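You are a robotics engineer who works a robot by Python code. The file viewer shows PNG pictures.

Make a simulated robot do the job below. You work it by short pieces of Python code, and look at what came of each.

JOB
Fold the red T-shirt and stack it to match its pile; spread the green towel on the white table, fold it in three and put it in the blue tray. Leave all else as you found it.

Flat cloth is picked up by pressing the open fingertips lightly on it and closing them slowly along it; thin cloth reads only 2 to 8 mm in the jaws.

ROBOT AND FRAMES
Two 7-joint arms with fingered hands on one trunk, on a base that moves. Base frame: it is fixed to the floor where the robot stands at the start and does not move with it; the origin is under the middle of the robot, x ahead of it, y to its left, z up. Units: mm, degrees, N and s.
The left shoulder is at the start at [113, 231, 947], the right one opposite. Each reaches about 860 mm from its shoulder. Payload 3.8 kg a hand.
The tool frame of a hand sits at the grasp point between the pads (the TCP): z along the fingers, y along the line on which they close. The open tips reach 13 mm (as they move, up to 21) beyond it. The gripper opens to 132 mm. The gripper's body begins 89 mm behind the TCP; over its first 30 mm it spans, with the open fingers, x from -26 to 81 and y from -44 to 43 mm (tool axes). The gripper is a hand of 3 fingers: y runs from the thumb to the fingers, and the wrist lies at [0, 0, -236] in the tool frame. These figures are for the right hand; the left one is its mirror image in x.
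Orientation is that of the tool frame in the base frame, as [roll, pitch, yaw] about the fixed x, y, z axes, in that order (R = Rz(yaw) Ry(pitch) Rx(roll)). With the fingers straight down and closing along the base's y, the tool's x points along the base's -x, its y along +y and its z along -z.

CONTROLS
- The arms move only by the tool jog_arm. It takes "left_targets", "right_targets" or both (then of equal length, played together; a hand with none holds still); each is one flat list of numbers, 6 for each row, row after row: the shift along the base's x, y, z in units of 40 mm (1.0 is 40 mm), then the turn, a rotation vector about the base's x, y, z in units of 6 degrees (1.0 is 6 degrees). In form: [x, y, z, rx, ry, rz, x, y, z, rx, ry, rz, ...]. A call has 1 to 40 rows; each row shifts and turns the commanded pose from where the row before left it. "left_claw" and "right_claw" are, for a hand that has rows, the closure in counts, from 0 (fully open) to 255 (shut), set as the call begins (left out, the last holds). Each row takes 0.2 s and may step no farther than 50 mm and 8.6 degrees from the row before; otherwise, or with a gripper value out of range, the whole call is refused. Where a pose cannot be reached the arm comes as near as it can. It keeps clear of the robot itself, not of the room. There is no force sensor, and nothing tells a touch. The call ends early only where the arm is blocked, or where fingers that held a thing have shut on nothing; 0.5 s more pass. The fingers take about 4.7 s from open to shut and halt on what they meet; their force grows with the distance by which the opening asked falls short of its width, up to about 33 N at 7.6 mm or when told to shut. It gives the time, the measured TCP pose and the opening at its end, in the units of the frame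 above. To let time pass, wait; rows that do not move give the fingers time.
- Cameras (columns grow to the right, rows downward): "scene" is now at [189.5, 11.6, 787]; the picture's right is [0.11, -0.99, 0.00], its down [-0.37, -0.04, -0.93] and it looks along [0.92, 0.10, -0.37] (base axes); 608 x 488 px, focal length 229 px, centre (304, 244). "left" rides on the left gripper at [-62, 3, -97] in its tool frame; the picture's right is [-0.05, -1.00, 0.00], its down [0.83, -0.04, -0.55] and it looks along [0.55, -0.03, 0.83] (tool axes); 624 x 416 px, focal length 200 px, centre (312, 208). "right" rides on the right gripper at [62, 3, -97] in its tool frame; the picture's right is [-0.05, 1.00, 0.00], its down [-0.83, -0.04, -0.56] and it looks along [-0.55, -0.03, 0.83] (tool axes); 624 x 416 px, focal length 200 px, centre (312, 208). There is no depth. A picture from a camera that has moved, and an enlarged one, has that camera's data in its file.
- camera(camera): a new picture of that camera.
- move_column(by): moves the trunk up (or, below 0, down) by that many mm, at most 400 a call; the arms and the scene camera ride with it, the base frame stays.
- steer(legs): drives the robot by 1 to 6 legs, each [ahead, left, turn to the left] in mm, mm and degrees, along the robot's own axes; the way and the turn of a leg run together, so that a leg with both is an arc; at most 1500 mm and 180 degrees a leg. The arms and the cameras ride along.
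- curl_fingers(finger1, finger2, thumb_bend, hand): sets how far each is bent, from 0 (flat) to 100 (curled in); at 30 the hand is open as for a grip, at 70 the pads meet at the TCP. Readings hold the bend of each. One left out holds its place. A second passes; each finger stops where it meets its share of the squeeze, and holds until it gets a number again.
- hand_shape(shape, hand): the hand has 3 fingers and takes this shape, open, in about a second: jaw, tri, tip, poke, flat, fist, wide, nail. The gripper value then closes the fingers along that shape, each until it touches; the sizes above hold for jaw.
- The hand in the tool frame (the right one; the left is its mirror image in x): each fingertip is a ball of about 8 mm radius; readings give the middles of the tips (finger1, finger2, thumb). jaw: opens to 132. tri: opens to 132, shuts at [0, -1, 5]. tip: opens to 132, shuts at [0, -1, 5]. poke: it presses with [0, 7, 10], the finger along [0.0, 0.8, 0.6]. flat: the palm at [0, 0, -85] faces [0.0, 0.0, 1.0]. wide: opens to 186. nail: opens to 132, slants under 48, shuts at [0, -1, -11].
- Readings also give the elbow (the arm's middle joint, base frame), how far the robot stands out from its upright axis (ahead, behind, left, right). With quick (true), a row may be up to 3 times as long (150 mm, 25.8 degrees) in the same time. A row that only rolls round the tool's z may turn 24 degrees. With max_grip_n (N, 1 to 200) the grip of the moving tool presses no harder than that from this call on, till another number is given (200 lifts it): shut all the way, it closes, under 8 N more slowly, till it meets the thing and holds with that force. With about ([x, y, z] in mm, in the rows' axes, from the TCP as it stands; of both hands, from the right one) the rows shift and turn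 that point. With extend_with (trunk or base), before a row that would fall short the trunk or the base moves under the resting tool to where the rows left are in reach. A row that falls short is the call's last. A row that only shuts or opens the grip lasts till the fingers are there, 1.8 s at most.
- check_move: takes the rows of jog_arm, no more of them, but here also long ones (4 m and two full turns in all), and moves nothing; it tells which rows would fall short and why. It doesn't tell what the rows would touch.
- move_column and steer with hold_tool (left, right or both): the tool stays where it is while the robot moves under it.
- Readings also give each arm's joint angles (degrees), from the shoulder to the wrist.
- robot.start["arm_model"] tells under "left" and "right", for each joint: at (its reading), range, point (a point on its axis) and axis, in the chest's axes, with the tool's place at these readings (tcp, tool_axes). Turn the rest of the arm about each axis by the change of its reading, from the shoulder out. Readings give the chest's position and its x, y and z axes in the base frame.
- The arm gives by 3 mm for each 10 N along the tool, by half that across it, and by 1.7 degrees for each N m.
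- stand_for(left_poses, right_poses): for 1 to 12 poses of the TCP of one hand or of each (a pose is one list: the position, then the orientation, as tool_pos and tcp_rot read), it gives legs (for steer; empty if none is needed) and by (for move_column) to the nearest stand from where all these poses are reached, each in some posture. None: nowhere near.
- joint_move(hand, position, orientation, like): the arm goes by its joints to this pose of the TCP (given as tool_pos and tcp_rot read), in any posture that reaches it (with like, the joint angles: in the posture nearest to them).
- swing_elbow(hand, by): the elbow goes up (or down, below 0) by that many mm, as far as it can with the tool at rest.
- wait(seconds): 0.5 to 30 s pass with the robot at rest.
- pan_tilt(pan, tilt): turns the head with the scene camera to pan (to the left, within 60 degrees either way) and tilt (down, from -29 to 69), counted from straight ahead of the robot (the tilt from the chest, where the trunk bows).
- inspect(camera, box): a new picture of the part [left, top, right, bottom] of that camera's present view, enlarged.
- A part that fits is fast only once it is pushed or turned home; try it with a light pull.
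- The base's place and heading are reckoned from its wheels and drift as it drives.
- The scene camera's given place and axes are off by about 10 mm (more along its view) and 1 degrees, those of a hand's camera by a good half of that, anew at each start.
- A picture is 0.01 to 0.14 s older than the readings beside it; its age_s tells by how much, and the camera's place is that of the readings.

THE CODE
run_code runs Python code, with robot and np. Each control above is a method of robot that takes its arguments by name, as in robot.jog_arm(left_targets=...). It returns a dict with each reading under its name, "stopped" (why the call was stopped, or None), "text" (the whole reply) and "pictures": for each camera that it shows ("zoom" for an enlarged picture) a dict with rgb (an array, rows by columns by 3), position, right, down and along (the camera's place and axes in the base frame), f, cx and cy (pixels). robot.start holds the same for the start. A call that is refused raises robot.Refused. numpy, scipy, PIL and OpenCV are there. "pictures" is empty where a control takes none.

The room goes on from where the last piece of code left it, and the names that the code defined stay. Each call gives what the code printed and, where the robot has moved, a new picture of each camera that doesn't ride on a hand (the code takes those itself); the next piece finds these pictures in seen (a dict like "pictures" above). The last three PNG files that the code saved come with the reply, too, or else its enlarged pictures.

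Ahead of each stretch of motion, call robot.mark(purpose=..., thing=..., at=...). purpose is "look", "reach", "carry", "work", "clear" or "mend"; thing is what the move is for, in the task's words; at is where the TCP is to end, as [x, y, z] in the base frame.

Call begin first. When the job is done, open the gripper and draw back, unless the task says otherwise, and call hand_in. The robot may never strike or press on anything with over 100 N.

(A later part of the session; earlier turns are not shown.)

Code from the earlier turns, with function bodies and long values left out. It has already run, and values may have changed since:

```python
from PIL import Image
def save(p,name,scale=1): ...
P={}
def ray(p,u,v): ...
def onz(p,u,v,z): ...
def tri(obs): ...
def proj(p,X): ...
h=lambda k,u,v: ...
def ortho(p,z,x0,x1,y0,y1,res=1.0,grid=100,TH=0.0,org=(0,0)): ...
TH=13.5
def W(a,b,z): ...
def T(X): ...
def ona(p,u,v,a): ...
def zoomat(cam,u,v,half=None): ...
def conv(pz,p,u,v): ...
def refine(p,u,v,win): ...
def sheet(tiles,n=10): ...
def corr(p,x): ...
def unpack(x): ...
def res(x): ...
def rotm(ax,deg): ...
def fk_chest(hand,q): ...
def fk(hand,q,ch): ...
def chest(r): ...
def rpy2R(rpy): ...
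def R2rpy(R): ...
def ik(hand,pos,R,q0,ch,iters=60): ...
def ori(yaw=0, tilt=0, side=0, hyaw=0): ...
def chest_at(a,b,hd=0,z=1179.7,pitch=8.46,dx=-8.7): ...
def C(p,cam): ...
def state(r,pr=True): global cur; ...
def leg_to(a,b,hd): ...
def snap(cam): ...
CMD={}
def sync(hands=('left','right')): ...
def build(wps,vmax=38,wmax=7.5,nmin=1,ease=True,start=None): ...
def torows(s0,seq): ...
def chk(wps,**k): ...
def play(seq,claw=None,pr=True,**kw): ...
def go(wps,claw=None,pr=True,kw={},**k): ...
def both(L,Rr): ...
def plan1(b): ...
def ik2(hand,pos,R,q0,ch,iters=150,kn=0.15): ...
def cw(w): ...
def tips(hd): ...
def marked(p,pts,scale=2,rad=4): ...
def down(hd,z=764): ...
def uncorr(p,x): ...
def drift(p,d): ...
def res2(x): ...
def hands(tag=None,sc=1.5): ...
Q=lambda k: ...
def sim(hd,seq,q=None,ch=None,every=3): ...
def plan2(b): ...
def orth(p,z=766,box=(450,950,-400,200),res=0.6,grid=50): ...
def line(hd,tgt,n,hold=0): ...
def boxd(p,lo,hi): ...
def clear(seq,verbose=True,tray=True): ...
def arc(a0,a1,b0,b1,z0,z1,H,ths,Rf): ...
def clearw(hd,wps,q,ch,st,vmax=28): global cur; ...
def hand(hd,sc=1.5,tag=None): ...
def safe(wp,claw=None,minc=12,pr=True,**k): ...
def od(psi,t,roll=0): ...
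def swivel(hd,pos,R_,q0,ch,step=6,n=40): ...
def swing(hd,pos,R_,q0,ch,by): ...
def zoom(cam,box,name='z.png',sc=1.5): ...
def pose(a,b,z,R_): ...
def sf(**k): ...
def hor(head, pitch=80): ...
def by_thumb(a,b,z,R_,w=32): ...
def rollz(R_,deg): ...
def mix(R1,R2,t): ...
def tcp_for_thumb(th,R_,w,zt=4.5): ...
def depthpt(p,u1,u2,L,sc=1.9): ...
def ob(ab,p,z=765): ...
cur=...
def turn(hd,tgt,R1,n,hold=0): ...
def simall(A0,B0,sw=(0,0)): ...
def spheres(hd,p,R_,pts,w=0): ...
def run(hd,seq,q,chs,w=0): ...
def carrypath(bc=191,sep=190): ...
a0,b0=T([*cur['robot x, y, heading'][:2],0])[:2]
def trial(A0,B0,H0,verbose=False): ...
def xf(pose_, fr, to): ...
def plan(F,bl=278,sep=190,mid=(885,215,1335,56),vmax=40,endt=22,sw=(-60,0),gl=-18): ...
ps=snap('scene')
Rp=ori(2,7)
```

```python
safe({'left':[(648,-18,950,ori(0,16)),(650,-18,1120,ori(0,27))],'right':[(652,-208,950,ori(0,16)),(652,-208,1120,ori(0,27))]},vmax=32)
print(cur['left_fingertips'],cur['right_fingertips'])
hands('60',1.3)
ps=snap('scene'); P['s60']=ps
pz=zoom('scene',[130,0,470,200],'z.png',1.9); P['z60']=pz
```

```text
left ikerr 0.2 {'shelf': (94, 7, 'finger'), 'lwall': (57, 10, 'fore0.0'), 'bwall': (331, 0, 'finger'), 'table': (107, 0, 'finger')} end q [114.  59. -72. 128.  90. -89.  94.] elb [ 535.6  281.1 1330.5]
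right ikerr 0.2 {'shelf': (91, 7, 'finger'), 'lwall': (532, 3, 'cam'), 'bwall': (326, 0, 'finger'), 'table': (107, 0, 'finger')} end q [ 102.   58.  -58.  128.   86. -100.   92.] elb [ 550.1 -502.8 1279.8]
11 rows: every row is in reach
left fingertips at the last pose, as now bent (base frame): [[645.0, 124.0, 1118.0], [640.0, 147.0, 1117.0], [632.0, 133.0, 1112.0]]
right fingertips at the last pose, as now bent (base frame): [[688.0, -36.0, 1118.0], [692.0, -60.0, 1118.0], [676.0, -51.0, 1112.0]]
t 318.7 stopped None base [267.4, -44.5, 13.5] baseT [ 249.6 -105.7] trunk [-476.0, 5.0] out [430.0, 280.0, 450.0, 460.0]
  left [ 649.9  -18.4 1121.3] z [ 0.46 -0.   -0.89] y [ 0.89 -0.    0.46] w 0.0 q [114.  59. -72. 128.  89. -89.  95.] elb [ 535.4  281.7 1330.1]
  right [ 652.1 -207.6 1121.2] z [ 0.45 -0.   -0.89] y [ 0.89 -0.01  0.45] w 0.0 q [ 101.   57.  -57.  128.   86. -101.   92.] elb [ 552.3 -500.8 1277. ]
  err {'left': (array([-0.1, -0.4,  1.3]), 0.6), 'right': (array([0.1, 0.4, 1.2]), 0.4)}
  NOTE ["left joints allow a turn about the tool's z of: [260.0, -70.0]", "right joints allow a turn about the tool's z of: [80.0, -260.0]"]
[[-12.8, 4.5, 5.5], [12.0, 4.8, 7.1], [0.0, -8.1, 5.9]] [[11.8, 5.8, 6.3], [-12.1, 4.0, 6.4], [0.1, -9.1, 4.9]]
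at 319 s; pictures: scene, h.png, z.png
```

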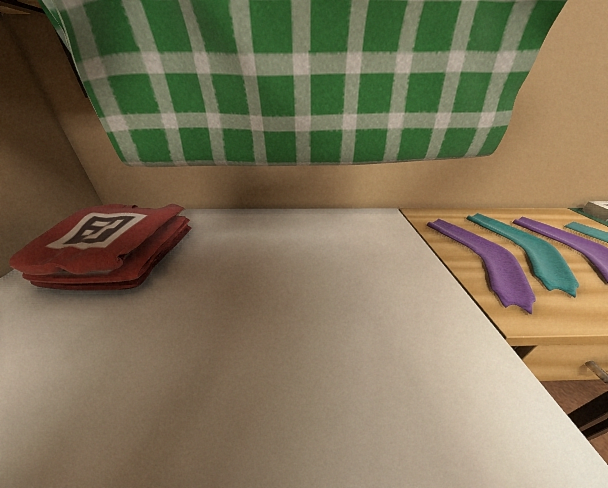

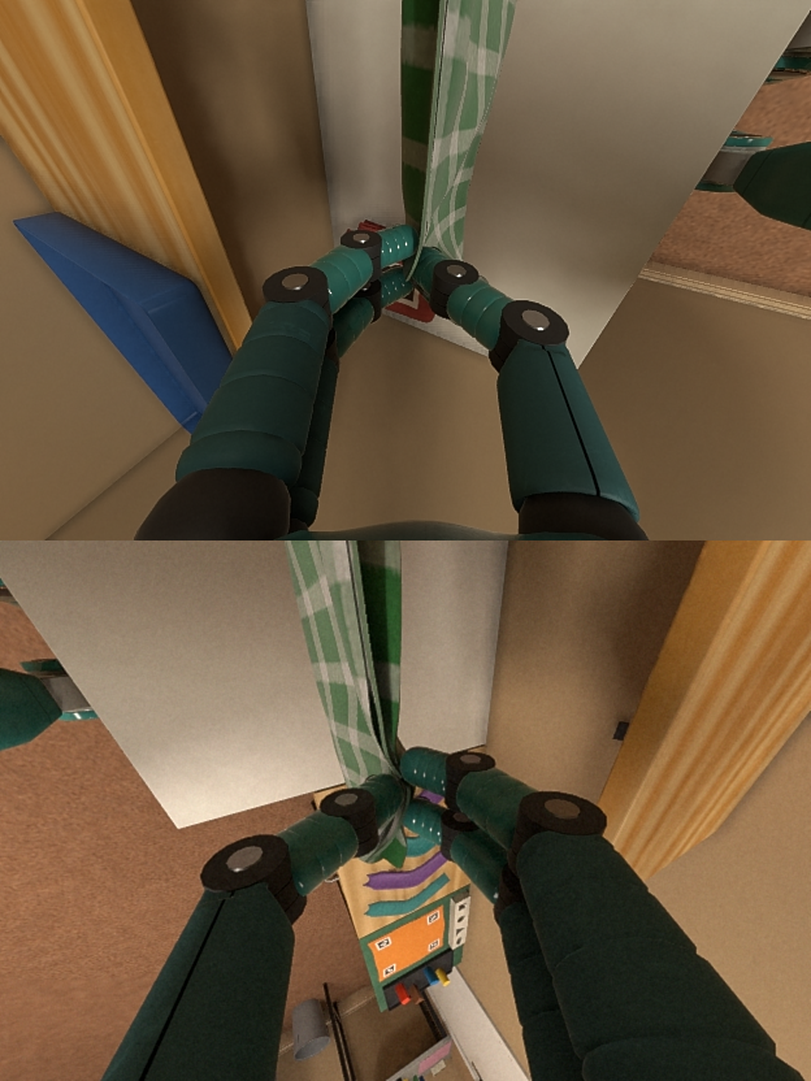

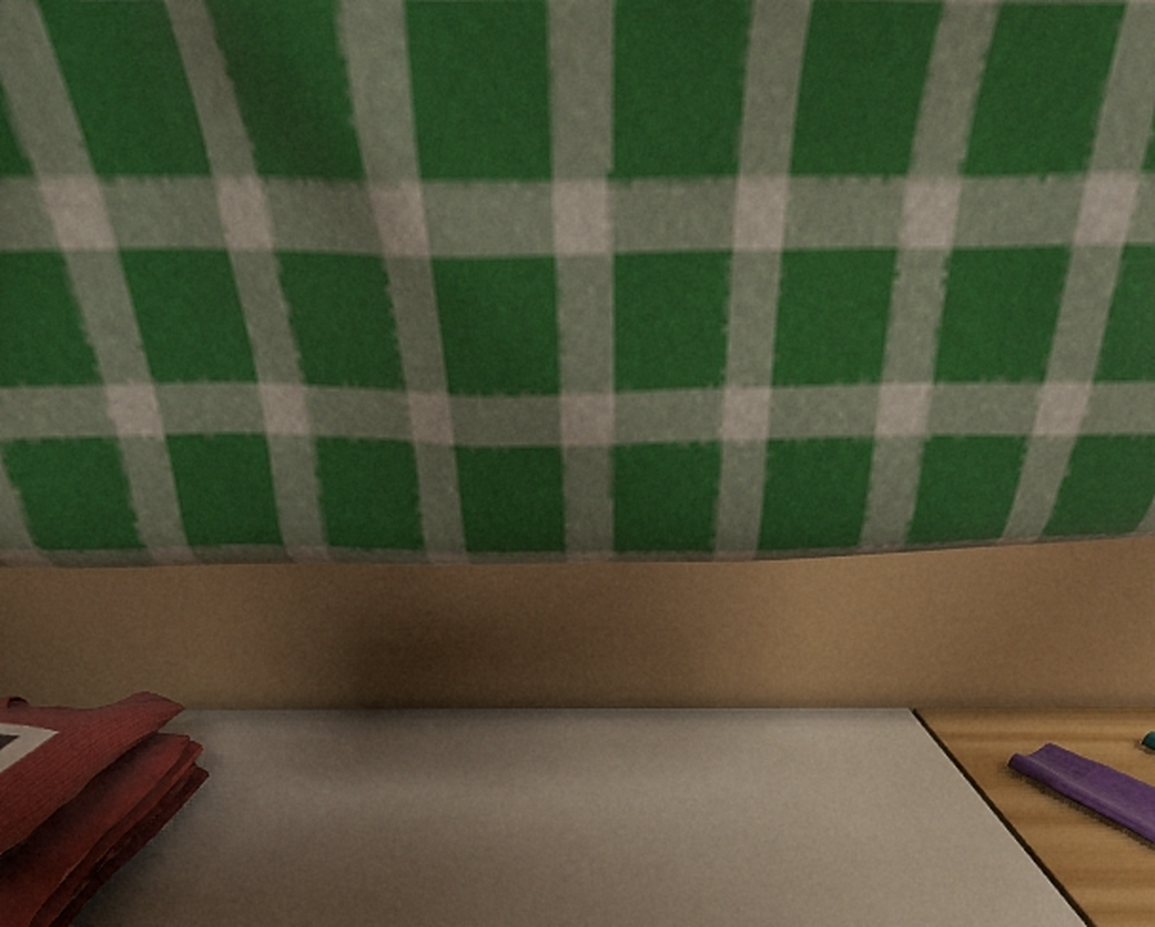

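```python
print('bottom',depthpt(pz,(308,560),(886,553),4*32.6)); print(depthpt(pz,(287,408),(905,410),4*32.6)); print(depthpt(pz,(243,213),(930,212),4*32.6))
F=(288,-78,26); S=(*T([*cur['robot x, y, heading'][:2],0])[:2],cur['robot x, y, heading'][2]-TH)
mid=(885,215,1335,56)
M={'left':(mid[0],mid[1],mid[2],ori(0,mid[3])),'right':(mid[0],mid[1]-190,mid[2],ori(0,mid[3]))}
M0={hd:xf(M[hd],F,S) for hd in M}
print({hd:np.round(M0[hd][:3]) for hd in M0})
# keep the pair rigid: interpolate centre and heading
c0=np.array([651,-113,1121.]); c1=np.mean([M0[h_][:3] for h_ in M0],0); hy1=-(F[2]-S[2])
def pair(c,hy,t,sep=190):
    v=rotm([0,0,1],hy)@np.array([0,sep/2,0]); R_=od(hy,t)
    return {'left':(*(np.array(c)+v),R_),'right':(*(np.array(c)-v),R_)}
ps_=[pair((662,-116,1235),hy1*0.15,38),pair((705,-128,1322),hy1*0.4,48),pair((790,-160,1338),hy1*0.75,53),pair(c1,hy1,56)]
wp={hd:[p[hd] for p in ps_] for hd in ('left','right')}
sq=build(wp,vmax=32)
for hd in sq:
    q,e_,j_,m_,o_=run(hd,sq[hd],np.array(cur[hd+'_joint angles'],float),chest(cur)); print(hd,e_,j_,m_,q.round())
r=safe(wp,vmax=32)
if r is not None:
    hands('61',1.3); print(cur['left_fingertips'],cur['right_fingertips'])
```

```text
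bottom (array([648. , -40.1, 988.3]), array([ 645.6, -170.5,  991.2]))
(array([ 654.7,  -39.6, 1017.9]), array([ 651.2, -170. , 1019.1]))
(array([ 657.2,  -37.4, 1050.4]), array([ 654. , -167.8, 1052.1]))
{'left': array([ 915., -104., 1335.]), 'right': array([ 831., -275., 1335.])}
left 0.2 16 {'shelf': (103, 0, 'fing35'), 'lwall': (54, 2, 'fore0.0'), 'bwall': (104, 15, 'fing-4'), 'tray': (106, 0, 'fing35')} [118.  43. -65.  67.  79. -65.  31.]
right 0.2 6 {'shelf': (102, 0, 'fing35'), 'lwall': (531, 5, 'cam'), 'bwall': (187, 15, 'fing-4'), 'tray': (225, 0, 'cam')} [ 122.   52.  -68.   89.   61. -105.   79.]
left ikerr 0.2 {'shelf': (104, 0, 'finger'), 'lwall': (54, 2, 'fore0.0'), 'bwall': (116, 15, 'finger'), 'table': (376, 0, 'finger')} end q [118.  43. -65.  67.  79. -65.  31.] elb [ 566.9  191.4 1340.3]
right ikerr 0.2 {'shelf': (102, 0, 'finger'), 'lwall': (531, 5, 'cam'), 'bwall': (199, 15, 'finger'), 'table': (376, 0, 'finger')} end q [ 122.   52.  -68.   89.   61. -105.   79.] elb [ 540.8 -445.4 1363.8]
16 rows: every row is in reach
left fingertips at the last pose, as now bent (base frame): [[918.0, 99.0, 1336.0], [924.0, 122.0, 1336.0], [914.0, 112.0, 1326.0]]
right fingertips at the last pose, as now bent (base frame): [[884.0, -63.0, 1337.0], [877.0, -86.0, 1337.0], [871.0, -73.0, 1326.0]]
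t 323.1 stopped None base [267.4, -44.5, 13.5] baseT [ 249.6 -105.7] trunk [-476.0, 5.0] out [690.0, 280.0, 370.0, 410.0]
  left [ 914.6 -104.2 1336.2] z [ 0.75 -0.37 -0.55] y [ 0.5  -0.24  0.83] w 0.0 q [117.  42. -65.  68.  79. -64.  31.] elb [ 565.6  192.4 1341.1]
  right [ 831.8 -274.2 1336.2] z [ 0.75 -0.36 -0.56] y [ 0.5  -0.24  0.83] w 0.0 q [131.  53. -83.  89.  70. -97.  83.] elb [ 514.8 -443.2 1400.8]
  err {'left': (array([ 0. , -0.1,  1.2]), 0.4), 'right': (array([0.4, 0.6, 1.2]), 0.1)}
  NOTE ["left joints allow a turn about the tool's z of: [200.0, -140.0]", "right joints allow a turn about the tool's z of: [90.0, -250.0]"]
[[-12.8, 4.5, 5.5], [12.0, 4.8, 7.1], [-0.3, -8.8, 5.1]] [[11.8, 5.8, 6.3], [-12.1, 4.0, 6.4], [0.1, -9.1, 4.9]]
at 323 s; pictures: scene, h.png
```

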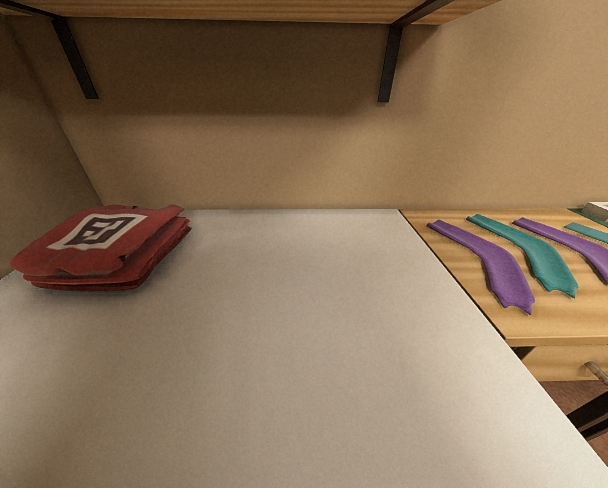

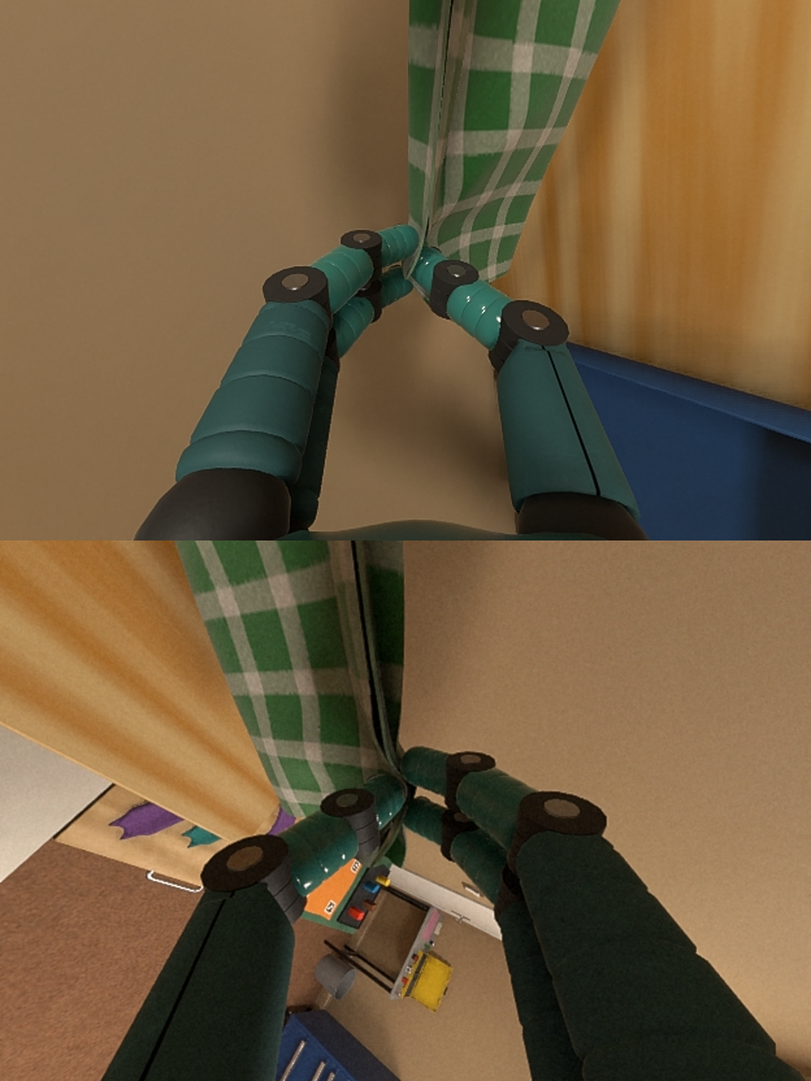

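```python
r=state(robot.swing_elbow(hand='left',by=-105))
S=(*T([*cur['robot x, y, heading'][:2],0])[:2],cur['robot x, y, heading'][2]-TH)
L=[(930,1318,56),(928,1280,50),(897,1228,36),(865,1186,22)]
for hd,bb in (('left',278),('right',88)):
    q=np.array(cur[hd+'_joint angles'],float); p0=(*T(CMD[hd][0]),CMD[hd][1])
    fs=np.linspace(0,1,5); Bs=[tuple(S[k]+(F[k]-S[k])*f for k in range(3)) for f in fs]
    ps_=[xf(p0,S,B) for B in Bs]
    q,e3,j3,m3,o3=run(hd,[(W(*p[:3]),p[3]) for p in ps_],q,[chest_at(*B,dx=-15) for B in Bs])
    sq2=build({hd:[(a,bb,z,ori(0,t)) for a,z,t in L]},start={hd:(W(*ps_[-1][:3]),ps_[-1][3])},vmax=25)
    q,e4,j4,m4,o4=run(hd,sq2[hd],q,chest_at(*F,dx=-15))
    print(hd,np.round(ps_[-1][:3]),e3,j3,m3,'\n   ',e4,j4,m4,q.round())
print(leg_to(*F))
```

```text
t 325.7 stopped None base [267.4, -44.5, 13.5] baseT [ 249.6 -105.7] trunk [-476.0, 5.0] out [690.0, 280.0, 310.0, 400.0]
  left [ 914.9 -104.5 1335.9] z [ 0.75 -0.37 -0.55] y [ 0.5  -0.25  0.83] w 0.0 q [101.  21. -15.  67.  39. -90.  16.] elb [ 603.3  118.4 1238. ]
  right [ 831.7 -274.3 1336.3] z [ 0.74 -0.37 -0.56] y [ 0.5  -0.25  0.83] w 0.0 q [131.  53. -83.  89.  70. -97.  83.] elb [ 516.1 -442.7 1399.9]
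left [ 885.  215. 1335.] 0.1 26 {'shelf': (136, 0, 'fore0.0'), 'lwall': (63, 4, 'fore0.0'), 'bwall': (98, 1, 'fing-4'), 'tray': (123, 0, 'fore0.2')} 
    0.2 17 {'shelf': (14, 11, 'thumb-4'), 'lwall': (63, 0, 'fore0.0'), 'bwall': (88, 4, 'fing-4'), 'tray': (13, 11, 'thumb35')} [108.  18. -19.  27.  44. -98.  -3.]
right [ 885.   25. 1335.] 0.0 18 {'shelf': (147, 0, 'thumb35'), 'lwall': (299, 4, 'cam'), 'bwall': (133, 4, 'fing-4'), 'tray': (122, 4, 'thumb35')} 
    0.2 18 {'shelf': (14, 11, 'thumb-4'), 'lwall': (236, 11, 'cam'), 'bwall': (88, 4, 'fing-4'), 'tray': (13, 11, 'thumb35')} [118.  40. -78.  66.  89. -97.  76.]
[43.99929675499609, 18.50950998345985, 26.0]
at 326 s; pictures: scene
```

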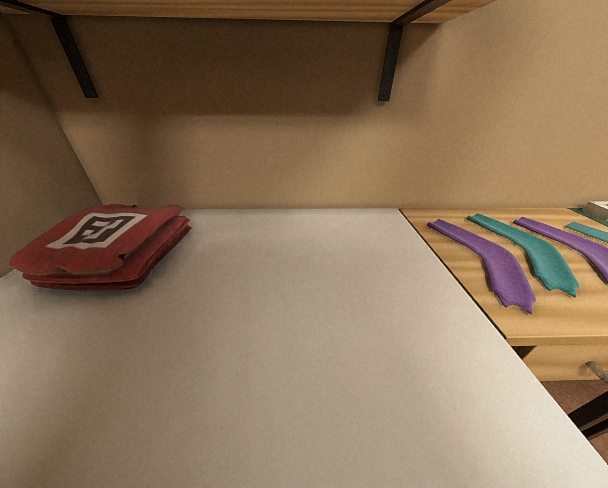

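```python
r=state(robot.steer(legs=[leg_to(*F)])); sync()
print([l for l in r['text'].split('\n') if not any(l.startswith(x_) for x_ in ('time','left_','right_','trunk travel','robot x','stands out','chest','head'))])
pl=snap('left');pr_=snap('right'); P['l62']=pl;P['r62']=pr_
a=orth(pl,1180,box=(740,1080,-60,440),res=0.7,grid=50); b=orth(pr_,1180,box=(740,1080,-60,440),res=0.7,grid=50)
im=Image.new('RGB',(a.width,2*a.height)); im.paste(a,(0,0)); im.paste(b,(0,a.height)); im.save('o.png')
hands(None,1.3)
```

```text
t 327.8 stopped None base [297.6, -8.7, 39.5] baseT [287.3 -77.9] trunk [-476.0, 5.0] out [690.0, 280.0, 300.0, 400.0]
  left [ 884.7  212.7 1336.2] z [ 0.83 -0.   -0.55] y [ 0.55 -0.    0.83] w 0.0 q [101.  22. -15.  67.  40. -90.  16.] elb [ 507.1  278.1 1238. ]
  right [ 884.8   23.6 1336.7] z [ 0.83 -0.   -0.56] y [ 0.56 -0.    0.83] w 0.0 q [131.  53. -83.  89.  70. -98.  83.] elb [ 675.9 -265.  1400.3]
[]
at 328 s; pictures: scene, o.png, h.png
```

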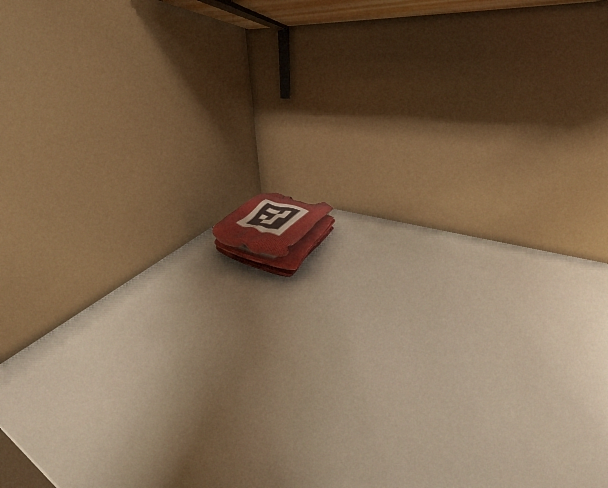

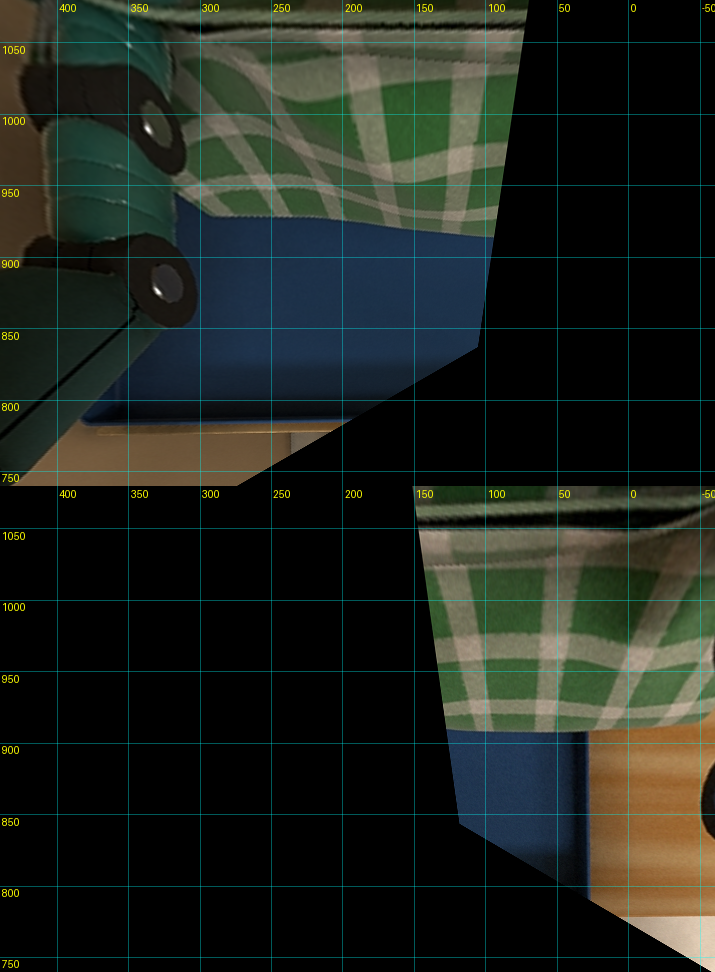

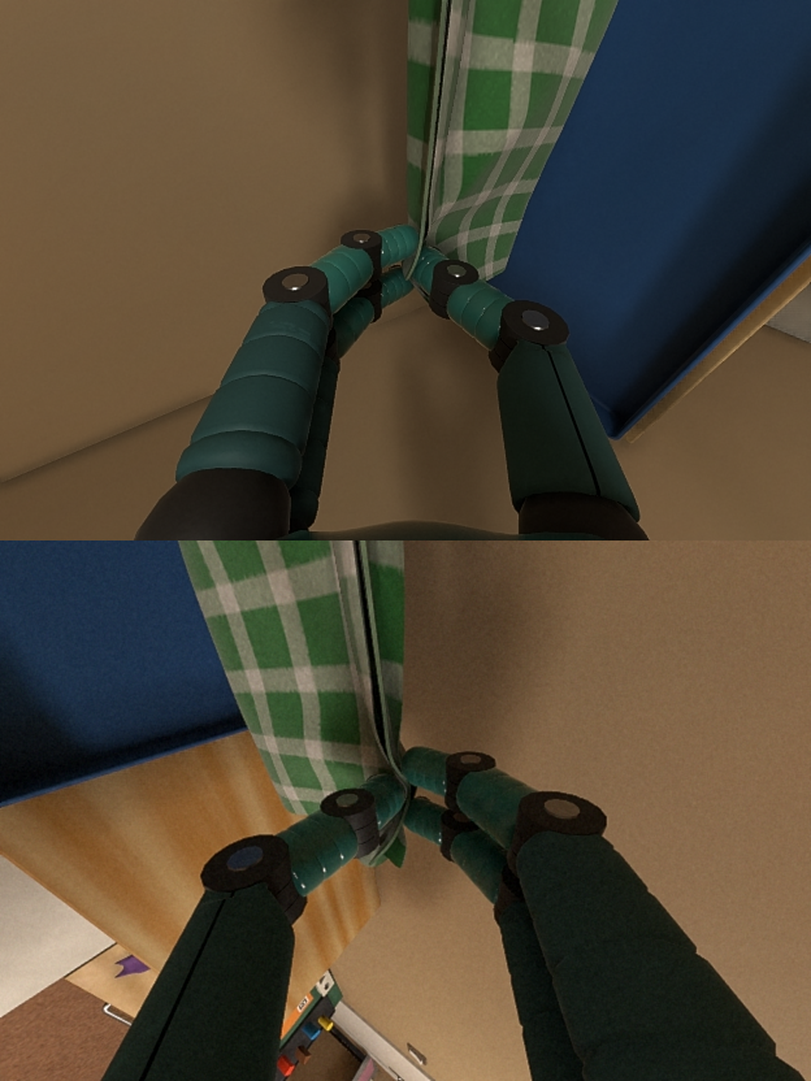

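```python
L=[(925,268,1334,60),(955,288,1308,64),(950,288,1280,61),(922,288,1248,49)]
wp={'left':[(a,b,z,ori(0,t)) for a,b,z,t in L],'right':[(a,b-189.5,z,ori(0,t)) for a,b,z,t in L]}
sq=build(wp,vmax=20); ok=True
for hd in sq:
    q,e_,j_,m_,o_=run(hd,sq[hd],np.array(cur[hd+'_joint angles'],float),chest(cur)); print(hd,e_,j_,m_,q.round())
    ok&=all(v[0]>=12 for v in m_.values())
r=safe(wp,vmax=20) if ok else None
if r is not None:
    pl=snap('left');pr_=snap('right'); P['l63']=pl;P['r63']=pr_
    a=orth(pl,1160,box=(740,1080,-60,440),res=0.7,grid=50); b=orth(pr_,1160,box=(740,1080,-60,440),res=0.7,grid=50)
    im=Image.new('RGB',(a.width,2*a.height)); im.paste(a,(0,0)); im.paste(b,(0,a.height)); im.save('o.png')
    hands(None,1.3)
```

```text
left 0.2 26 {'shelf': (67, 11, 'thumb35'), 'lwall': (52, 11, 'fore0.0'), 'bwall': (64, 6, 'fing-4'), 'tray': (79, 11, 'thumb35')} [ 98.  22. -15.  50.  42. -82.   3.]
right 0.3 18 {'shelf': (67, 11, 'thumb35'), 'lwall': (225, 8, 'cam'), 'bwall': (64, 6, 'fing-4'), 'tray': (74, 11, 'thumb35')} [123.  40. -85.  72.  69. -90.  82.]
left ikerr 0.2 {'shelf': (75, 11, 'finger'), 'lwall': (52, 11, 'fore0.0'), 'bwall': (86, 6, 'finger'), 'table': (382, 8, 'fore0.0')} end q [ 98.  22. -15.  50.  42. -82.   3.] elb [ 504.1  286.1 1223.8]
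right ikerr 0.3 {'shelf': (75, 11, 'finger'), 'lwall': (225, 8, 'cam'), 'bwall': (86, 6, 'finger'), 'table': (469, 11, 'finger')} end q [123.  40. -85.  72.  69. -90.  82.] elb [ 690.8 -192.1 1355.7]
12 rows: every row is in reach
left fingertips at the last pose, as now bent (base frame): [[839.0, 486.0, 1247.0], [834.0, 510.0, 1246.0], [828.0, 496.0, 1239.0]]
right fingertips at the last pose, as now bent (base frame): [[880.0, 326.0, 1248.0], [884.0, 302.0, 1248.0], [871.0, 311.0, 1238.0]]
t 331.0 stopped None base [297.7, -8.5, 39.5] baseT [287.5 -77.8] trunk [-476.0, 5.0] out [760.0, 280.0, 310.0, 350.0]
  left [ 922.   289.1 1247.5] z [ 0.76 -0.   -0.65] y [0.65 0.   0.76] w 0.0 q [ 98.  22. -15.  50.  42. -82.   3.] elb [ 504.   286.4 1222.8]
  right [ 921.6   99.6 1247.9] z [ 0.75  0.   -0.66] y [ 0.66 -0.    0.75] w 0.0 q [122.  40. -83.  72.  68. -91.  81.] elb [ 691.6 -190.7 1353. ]
  err {'left': (array([-0. ,  1.1, -0.5]), 0.2), 'right': (array([-0.4,  1.1, -0.1]), 0.1)}
  NOTE ["left joints allow a turn about the tool's z of: [180.0, -190.0]", "right joints allow a turn about the tool's z of: [120.0, -250.0]"]
at 331 s; pictures: scene, o.png, h.png
```

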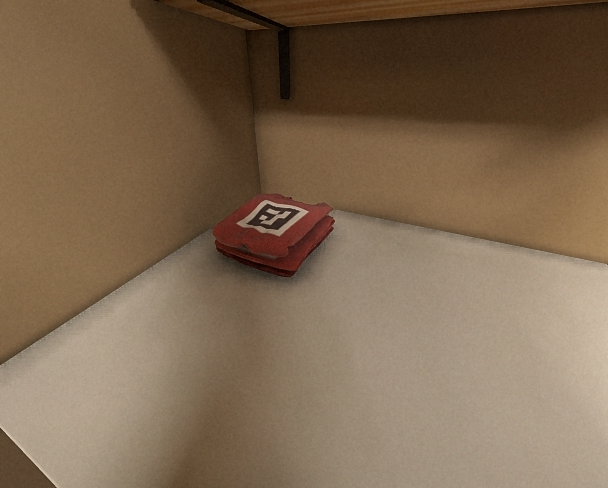

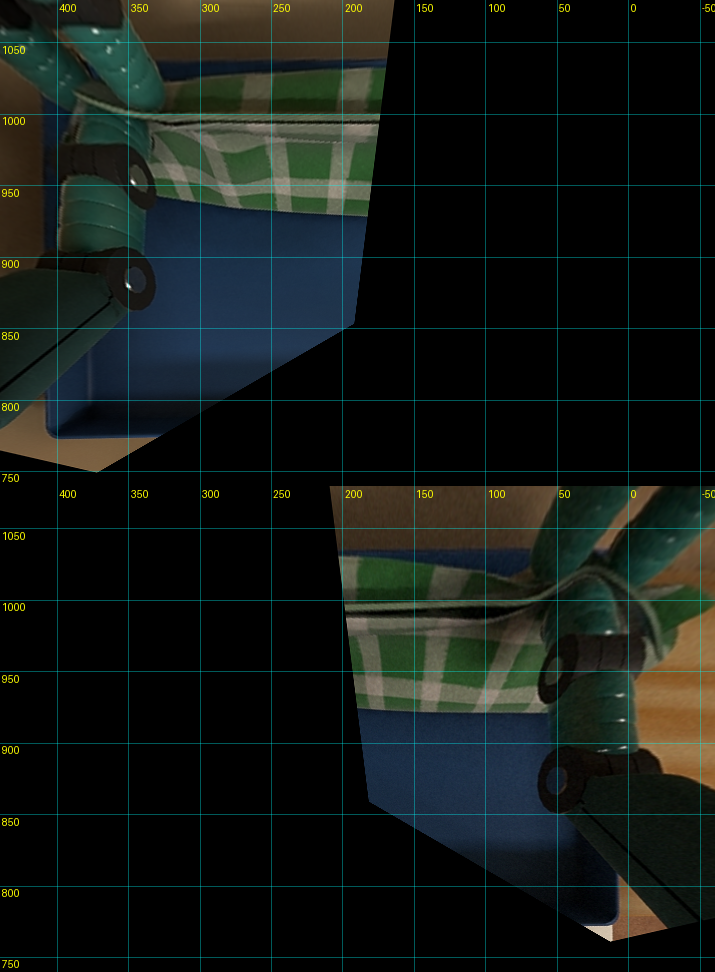

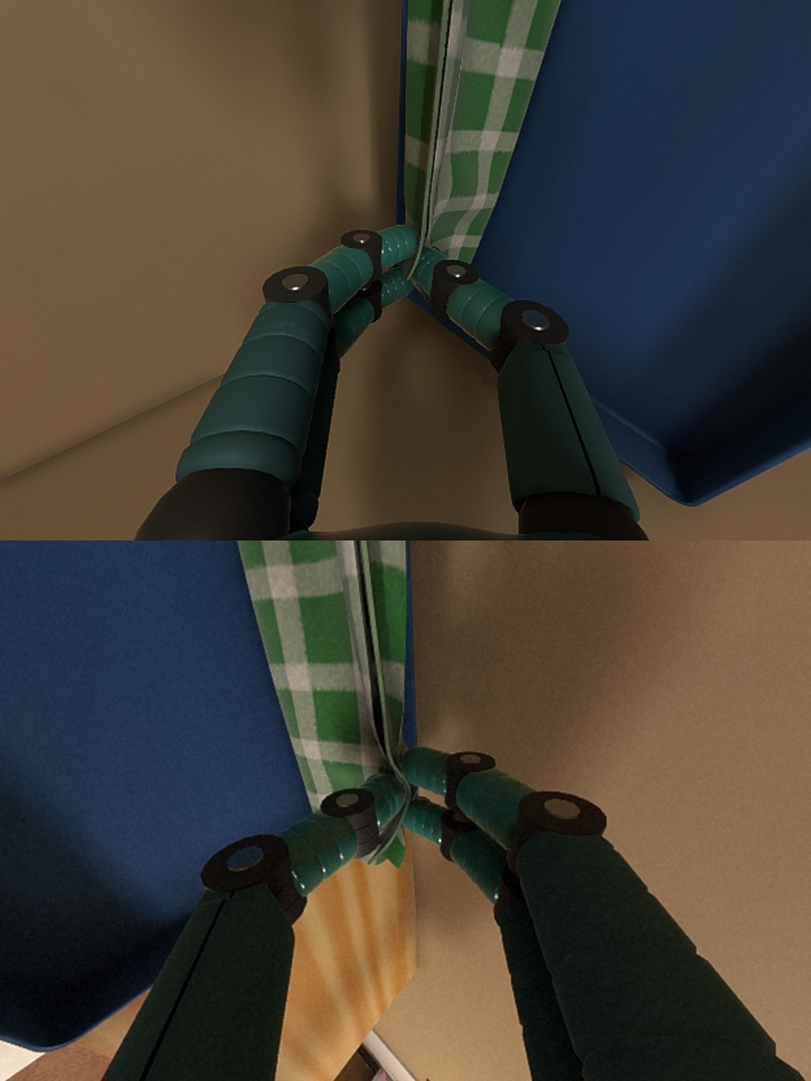

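```python
L=[(886,289,1218,35),(858,289,1191,24)]
wp={'left':[(a,b,z,ori(0,t)) for a,b,z,t in L],'right':[(a,b-189.5,z,ori(0,t)) for a,b,z,t in L]}
sq=build(wp,vmax=16); ok=True
for hd in sq:
    q,e_,j_,m_,o_=run(hd,sq[hd],np.array(cur[hd+'_joint angles'],float),chest(cur)); print(hd,e_,j_,m_,q.round())
    ok&=all(v[0]>=8 for v in m_.values())
r=safe(wp,vmax=16) if ok else None
if r is not None:
    pl=snap('left');pr_=snap('right'); P['l64']=pl;P['r64']=pr_
    a=orth(pl,1165,box=(740,1080,-60,440),res=0.7,grid=50); b=orth(pr_,1165,box=(740,1080,-60,440),res=0.7,grid=50)
    im=Image.new('RGB',(a.width,2*a.height)); im.paste(a,(0,0)); im.paste(b,(0,a.height)); im.save('o.png')
    hands(None,1.3)
```

```text
left 0.1 13 {'shelf': (19, 7, 'thumb-4'), 'lwall': (53, 0, 'fore0.0'), 'bwall': (98, 0, 'fing35'), 'tray': (12, 7, 'thumb35')} [ 103.   21.  -19.   39.   45. -102.    0.]
right 0.3 17 {'shelf': (19, 7, 'thumb-4'), 'lwall': (224, 4, 'cam'), 'bwall': (98, 0, 'fing35'), 'tray': (12, 7, 'thumb35')} [118.  38. -76.  68.  87. -98.  79.]
left ikerr 0.1 {'shelf': (46, 7, 'finger'), 'lwall': (53, 0, 'fore0.0'), 'bwall': (104, 0, 'finger'), 'table': (392, 0, 'fore0.0')} end q [ 103.   21.  -19.   39.   45. -102.    0.] elb [ 507.3  270.6 1251. ]
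right ikerr 0.3 {'shelf': (46, 7, 'finger'), 'lwall': (224, 4, 'cam'), 'bwall': (104, 0, 'finger'), 'table': (440, 7, 'finger')} end q [118.  38. -76.  68.  87. -98.  79.] elb [ 699.3 -183.9 1334.2]
8 rows: every row is in reach
left fingertips at the last pose, as now bent (base frame): [[776.0, 472.0, 1187.0], [770.0, 496.0, 1186.0], [762.0, 481.0, 1183.0]]
right fingertips at the last pose, as now bent (base frame): [[816.0, 311.0, 1187.0], [820.0, 288.0, 1187.0], [805.0, 296.0, 1182.0]]
t 333.2 stopped None base [297.7, -8.5, 39.5] baseT [287.5 -77.8] trunk [-476.0, 5.0] out [710.0, 280.0, 300.0, 340.0]
  left [ 858.   290.5 1190.9] z [ 0.41 -0.   -0.91] y [ 0.91 -0.    0.41] w 0.0 q [ 103.   21.  -18.   38.   44. -102.    0.] elb [ 507.8  269.8 1251. ]
  right [ 858.4  101.3 1190.1] z [ 0.41  0.   -0.91] y [0.91 0.   0.41] w 0.0 q [118.  38. -77.  67.  87. -98.  79.] elb [ 698.6 -183.  1335. ]
  err {'left': (array([ 0. ,  1.5, -0.1]), 0.2), 'right': (array([ 0.4,  1.8, -0.9]), 0.2)}
  NOTE ["left joints allow a turn about the tool's z of: [170.0, -180.0]", "right joints allow a turn about the tool's z of: [90.0, -250.0]"]
at 333 s; pictures: scene, o.png, h.png
```

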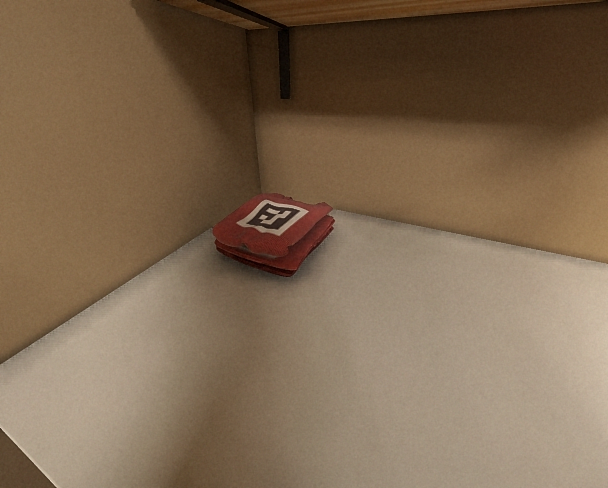

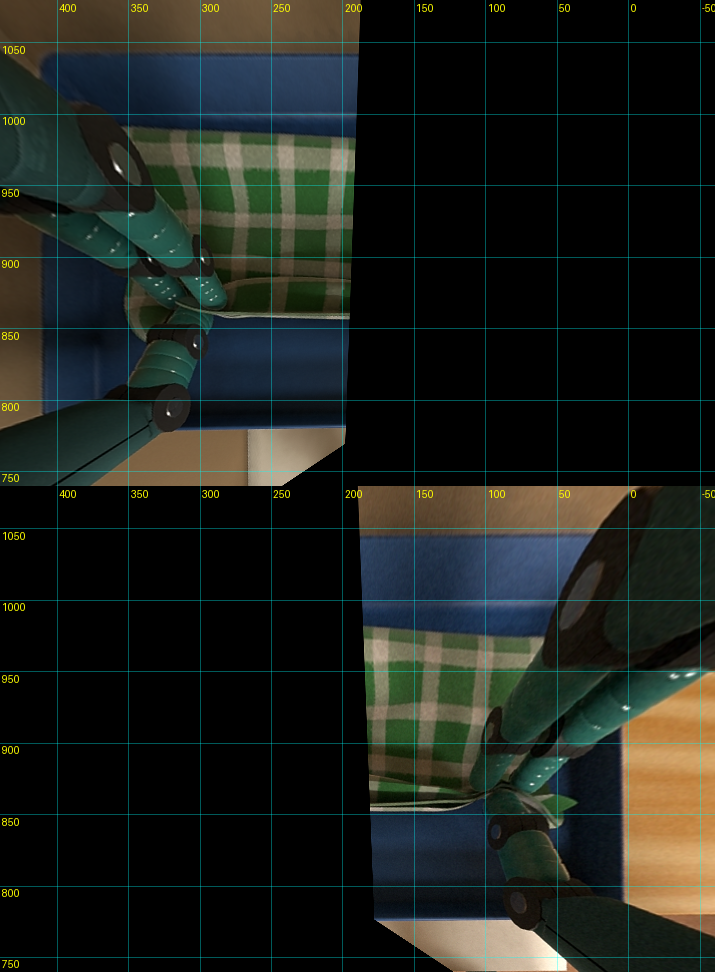

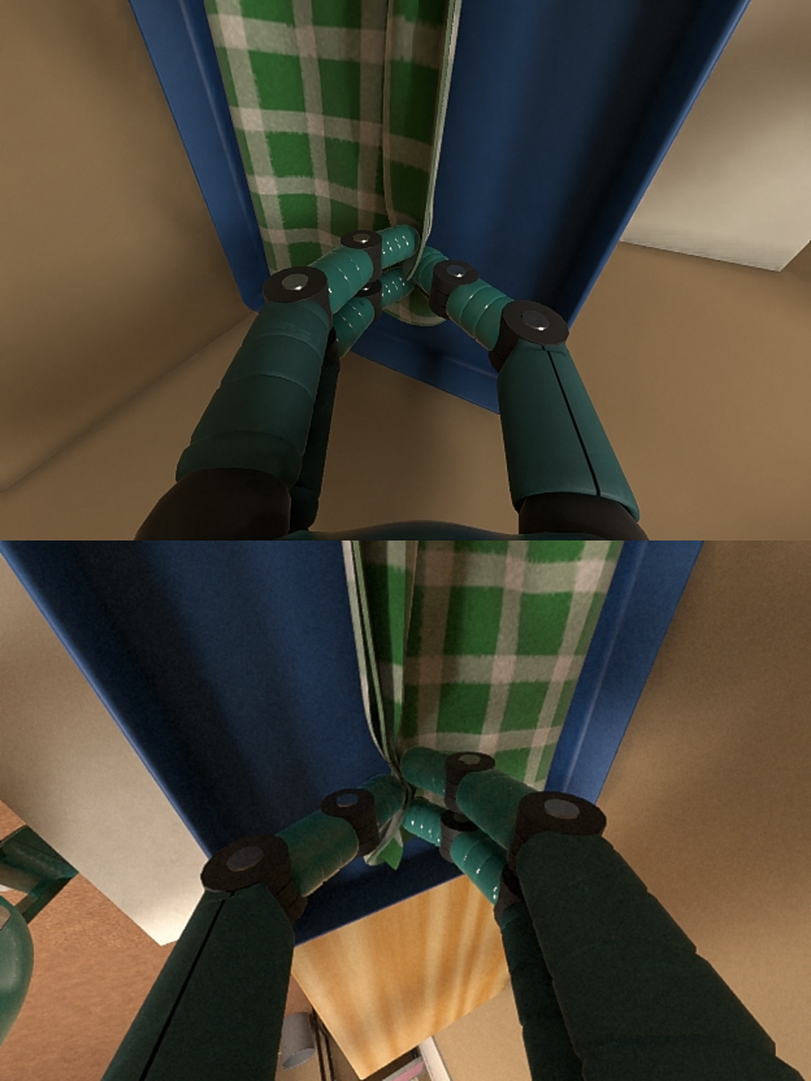

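```python
robot.mark(purpose='clear',thing='green towel',at=W(815,280,1290).tolist())
sq={'left':turn('left',(846,289,1197),ori(0,22),5,2),'right':turn('right',(846,99.5,1197),ori(0,22),5,2)}
ok=True
for hd in sq:
    q,e_,j_,m_,o_=run(hd,sq[hd],np.array(cur[hd+'_joint angles'],float),chest(cur),w=26); print(hd,e_,j_,m_,q.round())
    ok&=all(v[0]>=3 for v in m_.values())
if ok:
    play(sq,claw={'left':cw(26),'right':cw(26)},max_grip_n=14,pr=False)
    L=[(838,289,1218,25),(830,280,1290,38)]
    wp={'left':[(a,b,z,ori(0,t)) for a,b,z,t in L],'right':[(a,b-189.5,z,ori(0,t)) for a,b,z,t in L]}
    sq=build(wp,vmax=22)
    for hd in sq:
        q,e_,j_,m_,o_=run(hd,sq[hd],np.array(cur[hd+'_joint angles'],float),chest(cur),w=26); print(hd,e_,j_,m_,q.round())
        ok&=all(v[0]>=5 for v in m_.values())
    if ok: safe(wp,vmax=22)
    pl=snap('left');pr_=snap('right'); P['l65']=pl;P['r65']=pr_
    a=orth(pl,1167,box=(760,1050,-10,420),res=0.55,grid=50); b=orth(pr_,1167,box=(760,1050,-10,420),res=0.55,grid=50)
    im=Image.new('RGB',(a.width,2*a.height)); im.paste(a,(0,0)); im.paste(b,(0,a.height)); im.save('o.png')
    hands(None,1.5)
```

```text
left 0.0 10 {'shelf': (15, 0, 'thumb-4'), 'lwall': (64, 0, 'box'), 'bwall': (130, 0, 'fing35'), 'tray': (7, 0, 'thumb35')} [ 104.   22.  -19.   40.   46. -105.    1.]
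right 0.0 15 {'shelf': (15, 0, 'thumb-4'), 'lwall': (224, 0, 'cam'), 'bwall': (130, 0, 'fing35'), 'tray': (7, 0, 'thumb35')} [ 119.   38.  -76.   67.   89. -100.   79.]
  NOTE ["left joints allow a turn about the tool's z of: [170.0, -180.0]", "right joints allow a turn about the tool's z of: [90.0, -250.0]"]
left 0.3 8 {'shelf': (26, 0, 'thumb-4'), 'lwall': (35, 5, 'fore0.0'), 'bwall': (141, 0, 'fing35'), 'tray': (13, 0, 'thumb14')} [ 101.   27.  -13.   61.   46. -106.    9.]
right 0.3 12 {'shelf': (26, 0, 'thumb-4'), 'lwall': (224, 0, 'cam'), 'bwall': (141, 0, 'fing35'), 'tray': (13, 0, 'thumb14')} [ 129.   41.  -78.   75.   83. -103.   83.]
left ikerr 0.3 {'shelf': (60, 0, 'finger'), 'lwall': (35, 5, 'fore0.0'), 'bwall': (151, 0, 'finger'), 'table': (412, 3, 'fore0.0')} end q [ 101.   27.  -13.   61.   46. -106.    9.] elb [ 492.3  303.  1248.2]
right ikerr 0.3 {'shelf': (60, 0, 'finger'), 'lwall': (224, 0, 'cam'), 'bwall': (151, 0, 'finger'), 'table': (454, 0, 'finger')} end q [ 129.   41.  -78.   75.   83. -103.   83.] elb [ 671.5 -195.2 1388.6]
7 rows: every row is in reach
left fingertips at the last pose, as now bent (base frame): [[764.0, 460.0, 1299.0], [758.0, 483.0, 1299.0], [728.0, 464.0, 1272.0]]
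right fingertips at the last pose, as now bent (base frame): [[802.0, 299.0, 1299.0], [808.0, 275.0, 1299.0], [771.0, 279.0, 1273.0]]
t 336.5 stopped None base [297.7, -8.5, 39.5] baseT [287.5 -77.8] trunk [-476.0, 5.0] out [680.0, 280.0, 320.0, 340.0]
  left [ 829.8  280.9 1290.1] z [ 0.62  0.   -0.79] y [0.79 0.   0.62] w 25.8 q [ 101.   26.  -12.   61.   45. -106.    8.] elb [ 493.2  302.3 1248.1]
  right [ 829.9   91.4 1289.4] z [ 0.62 -0.   -0.79] y [0.79 0.   0.62] w 26.7 q [ 129.   40.  -77.   75.   82. -103.   83.] elb [ 672.6 -193.4 1387. ]
  err {'left': (array([-0.2,  0.9,  0.1]), 0.1), 'right': (array([-0.1,  0.9, -0.6]), 0.2)}
  NOTE ["left joints allow a turn about the tool's z of: [190.0, -200.0]", "right joints allow a turn about the tool's z of: [90.0, -250.0]"]
at 336 s; pictures: scene, o.png, h.png
```

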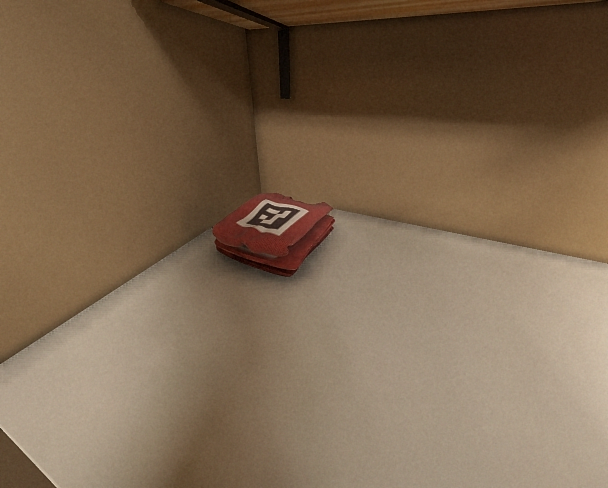

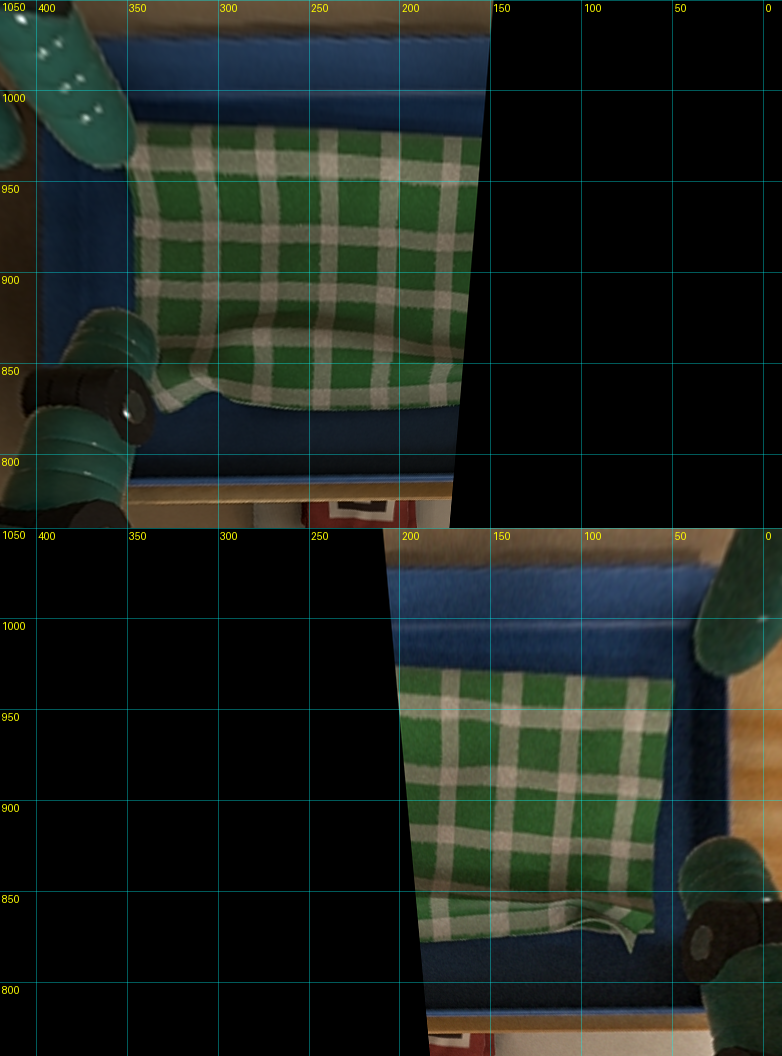

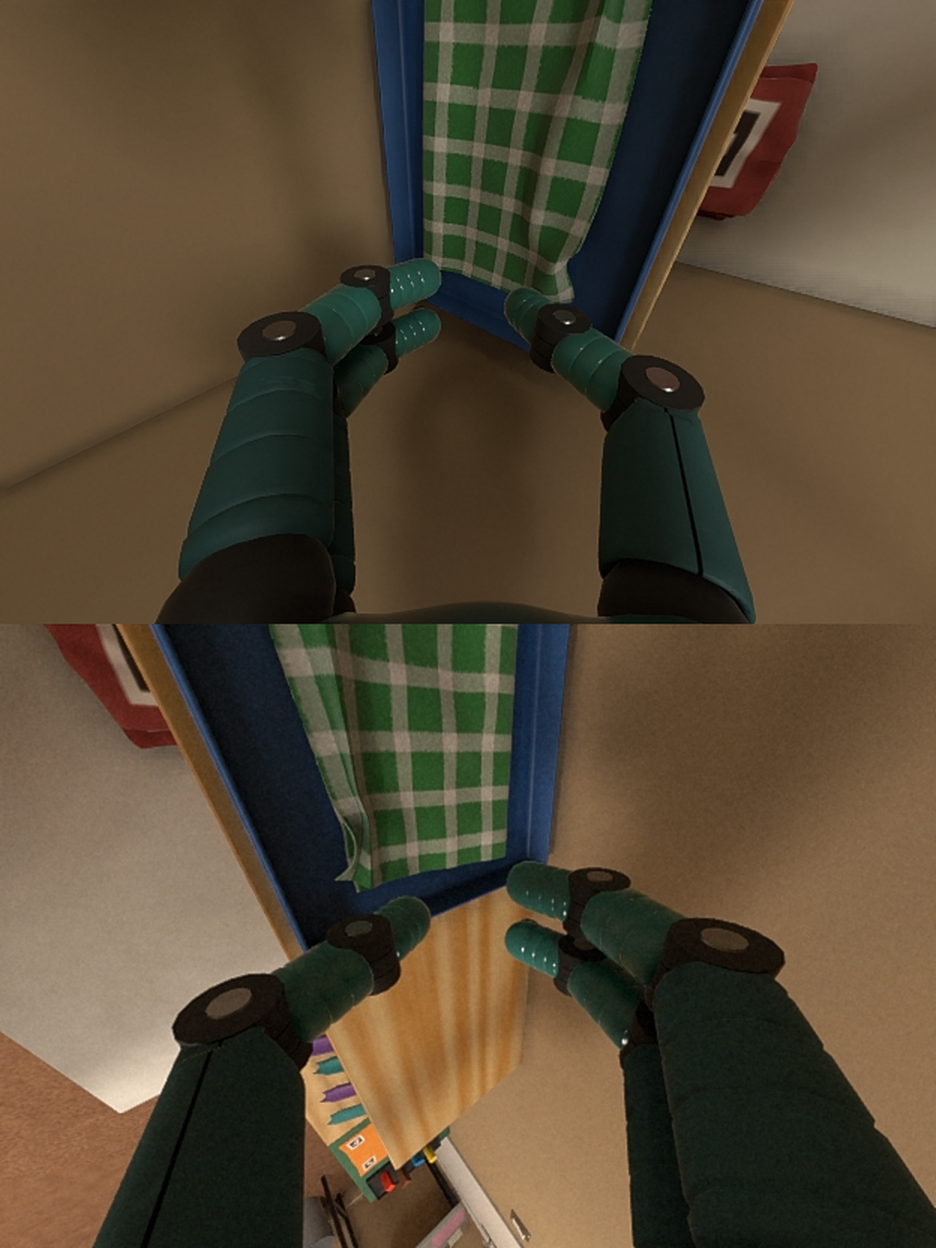

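```python
p1=zoom('left',[250,0,460,220],'z1.png',1.7)
p2=zoom('right',[160,0,380,200],'z2.png',1.7)
print(T(p1['position']),T(p2['position']))
# heights in the strip both cameras see: best match per row
from scipy import ndimage as ndi
zs=np.arange(1152,1200,1.0); box=(815,990,172,198); cost=[]
for z in zs:
    A_=np.asarray(ortho(P['l65'],z,*box,res=1.0,grid=0,TH=TH).convert('L'),float); B_=np.asarray(ortho(P['r65'],z,*box,res=1.0,grid=0,TH=TH).convert('L'),float)
    m=(A_>0)&(B_>0); A_=A_/ (ndi.gaussian_filter(A_,12)+1); B_=B_/(ndi.gaussian_filter(B_,12)+1)
    c=(np.abs(A_-B_)*m).sum(1)/np.maximum(m.sum(1),1); c[m.sum(1)<8]=9; cost.append(ndi.uniform_filter1d(c,9))
cost=np.array(cost); print([(int(990-i),int(zs[cost[:,i].argmin()])) for i in range(15,165,10)])
```

```text
[ 772.8  213.1 1372.9] [ 775.5  146.7 1361.3]
[(975, 1196), (965, 1170), (955, 1165), (945, 1162), (935, 1161), (925, 1170), (915, 1152), (905, 1158), (895, 1166), (885, 1157), (875, 1160), (865, 1156), (855, 1173), (845, 1171), (835, 1163)]
at 336 s; pictures: z1.png, z2.png
```

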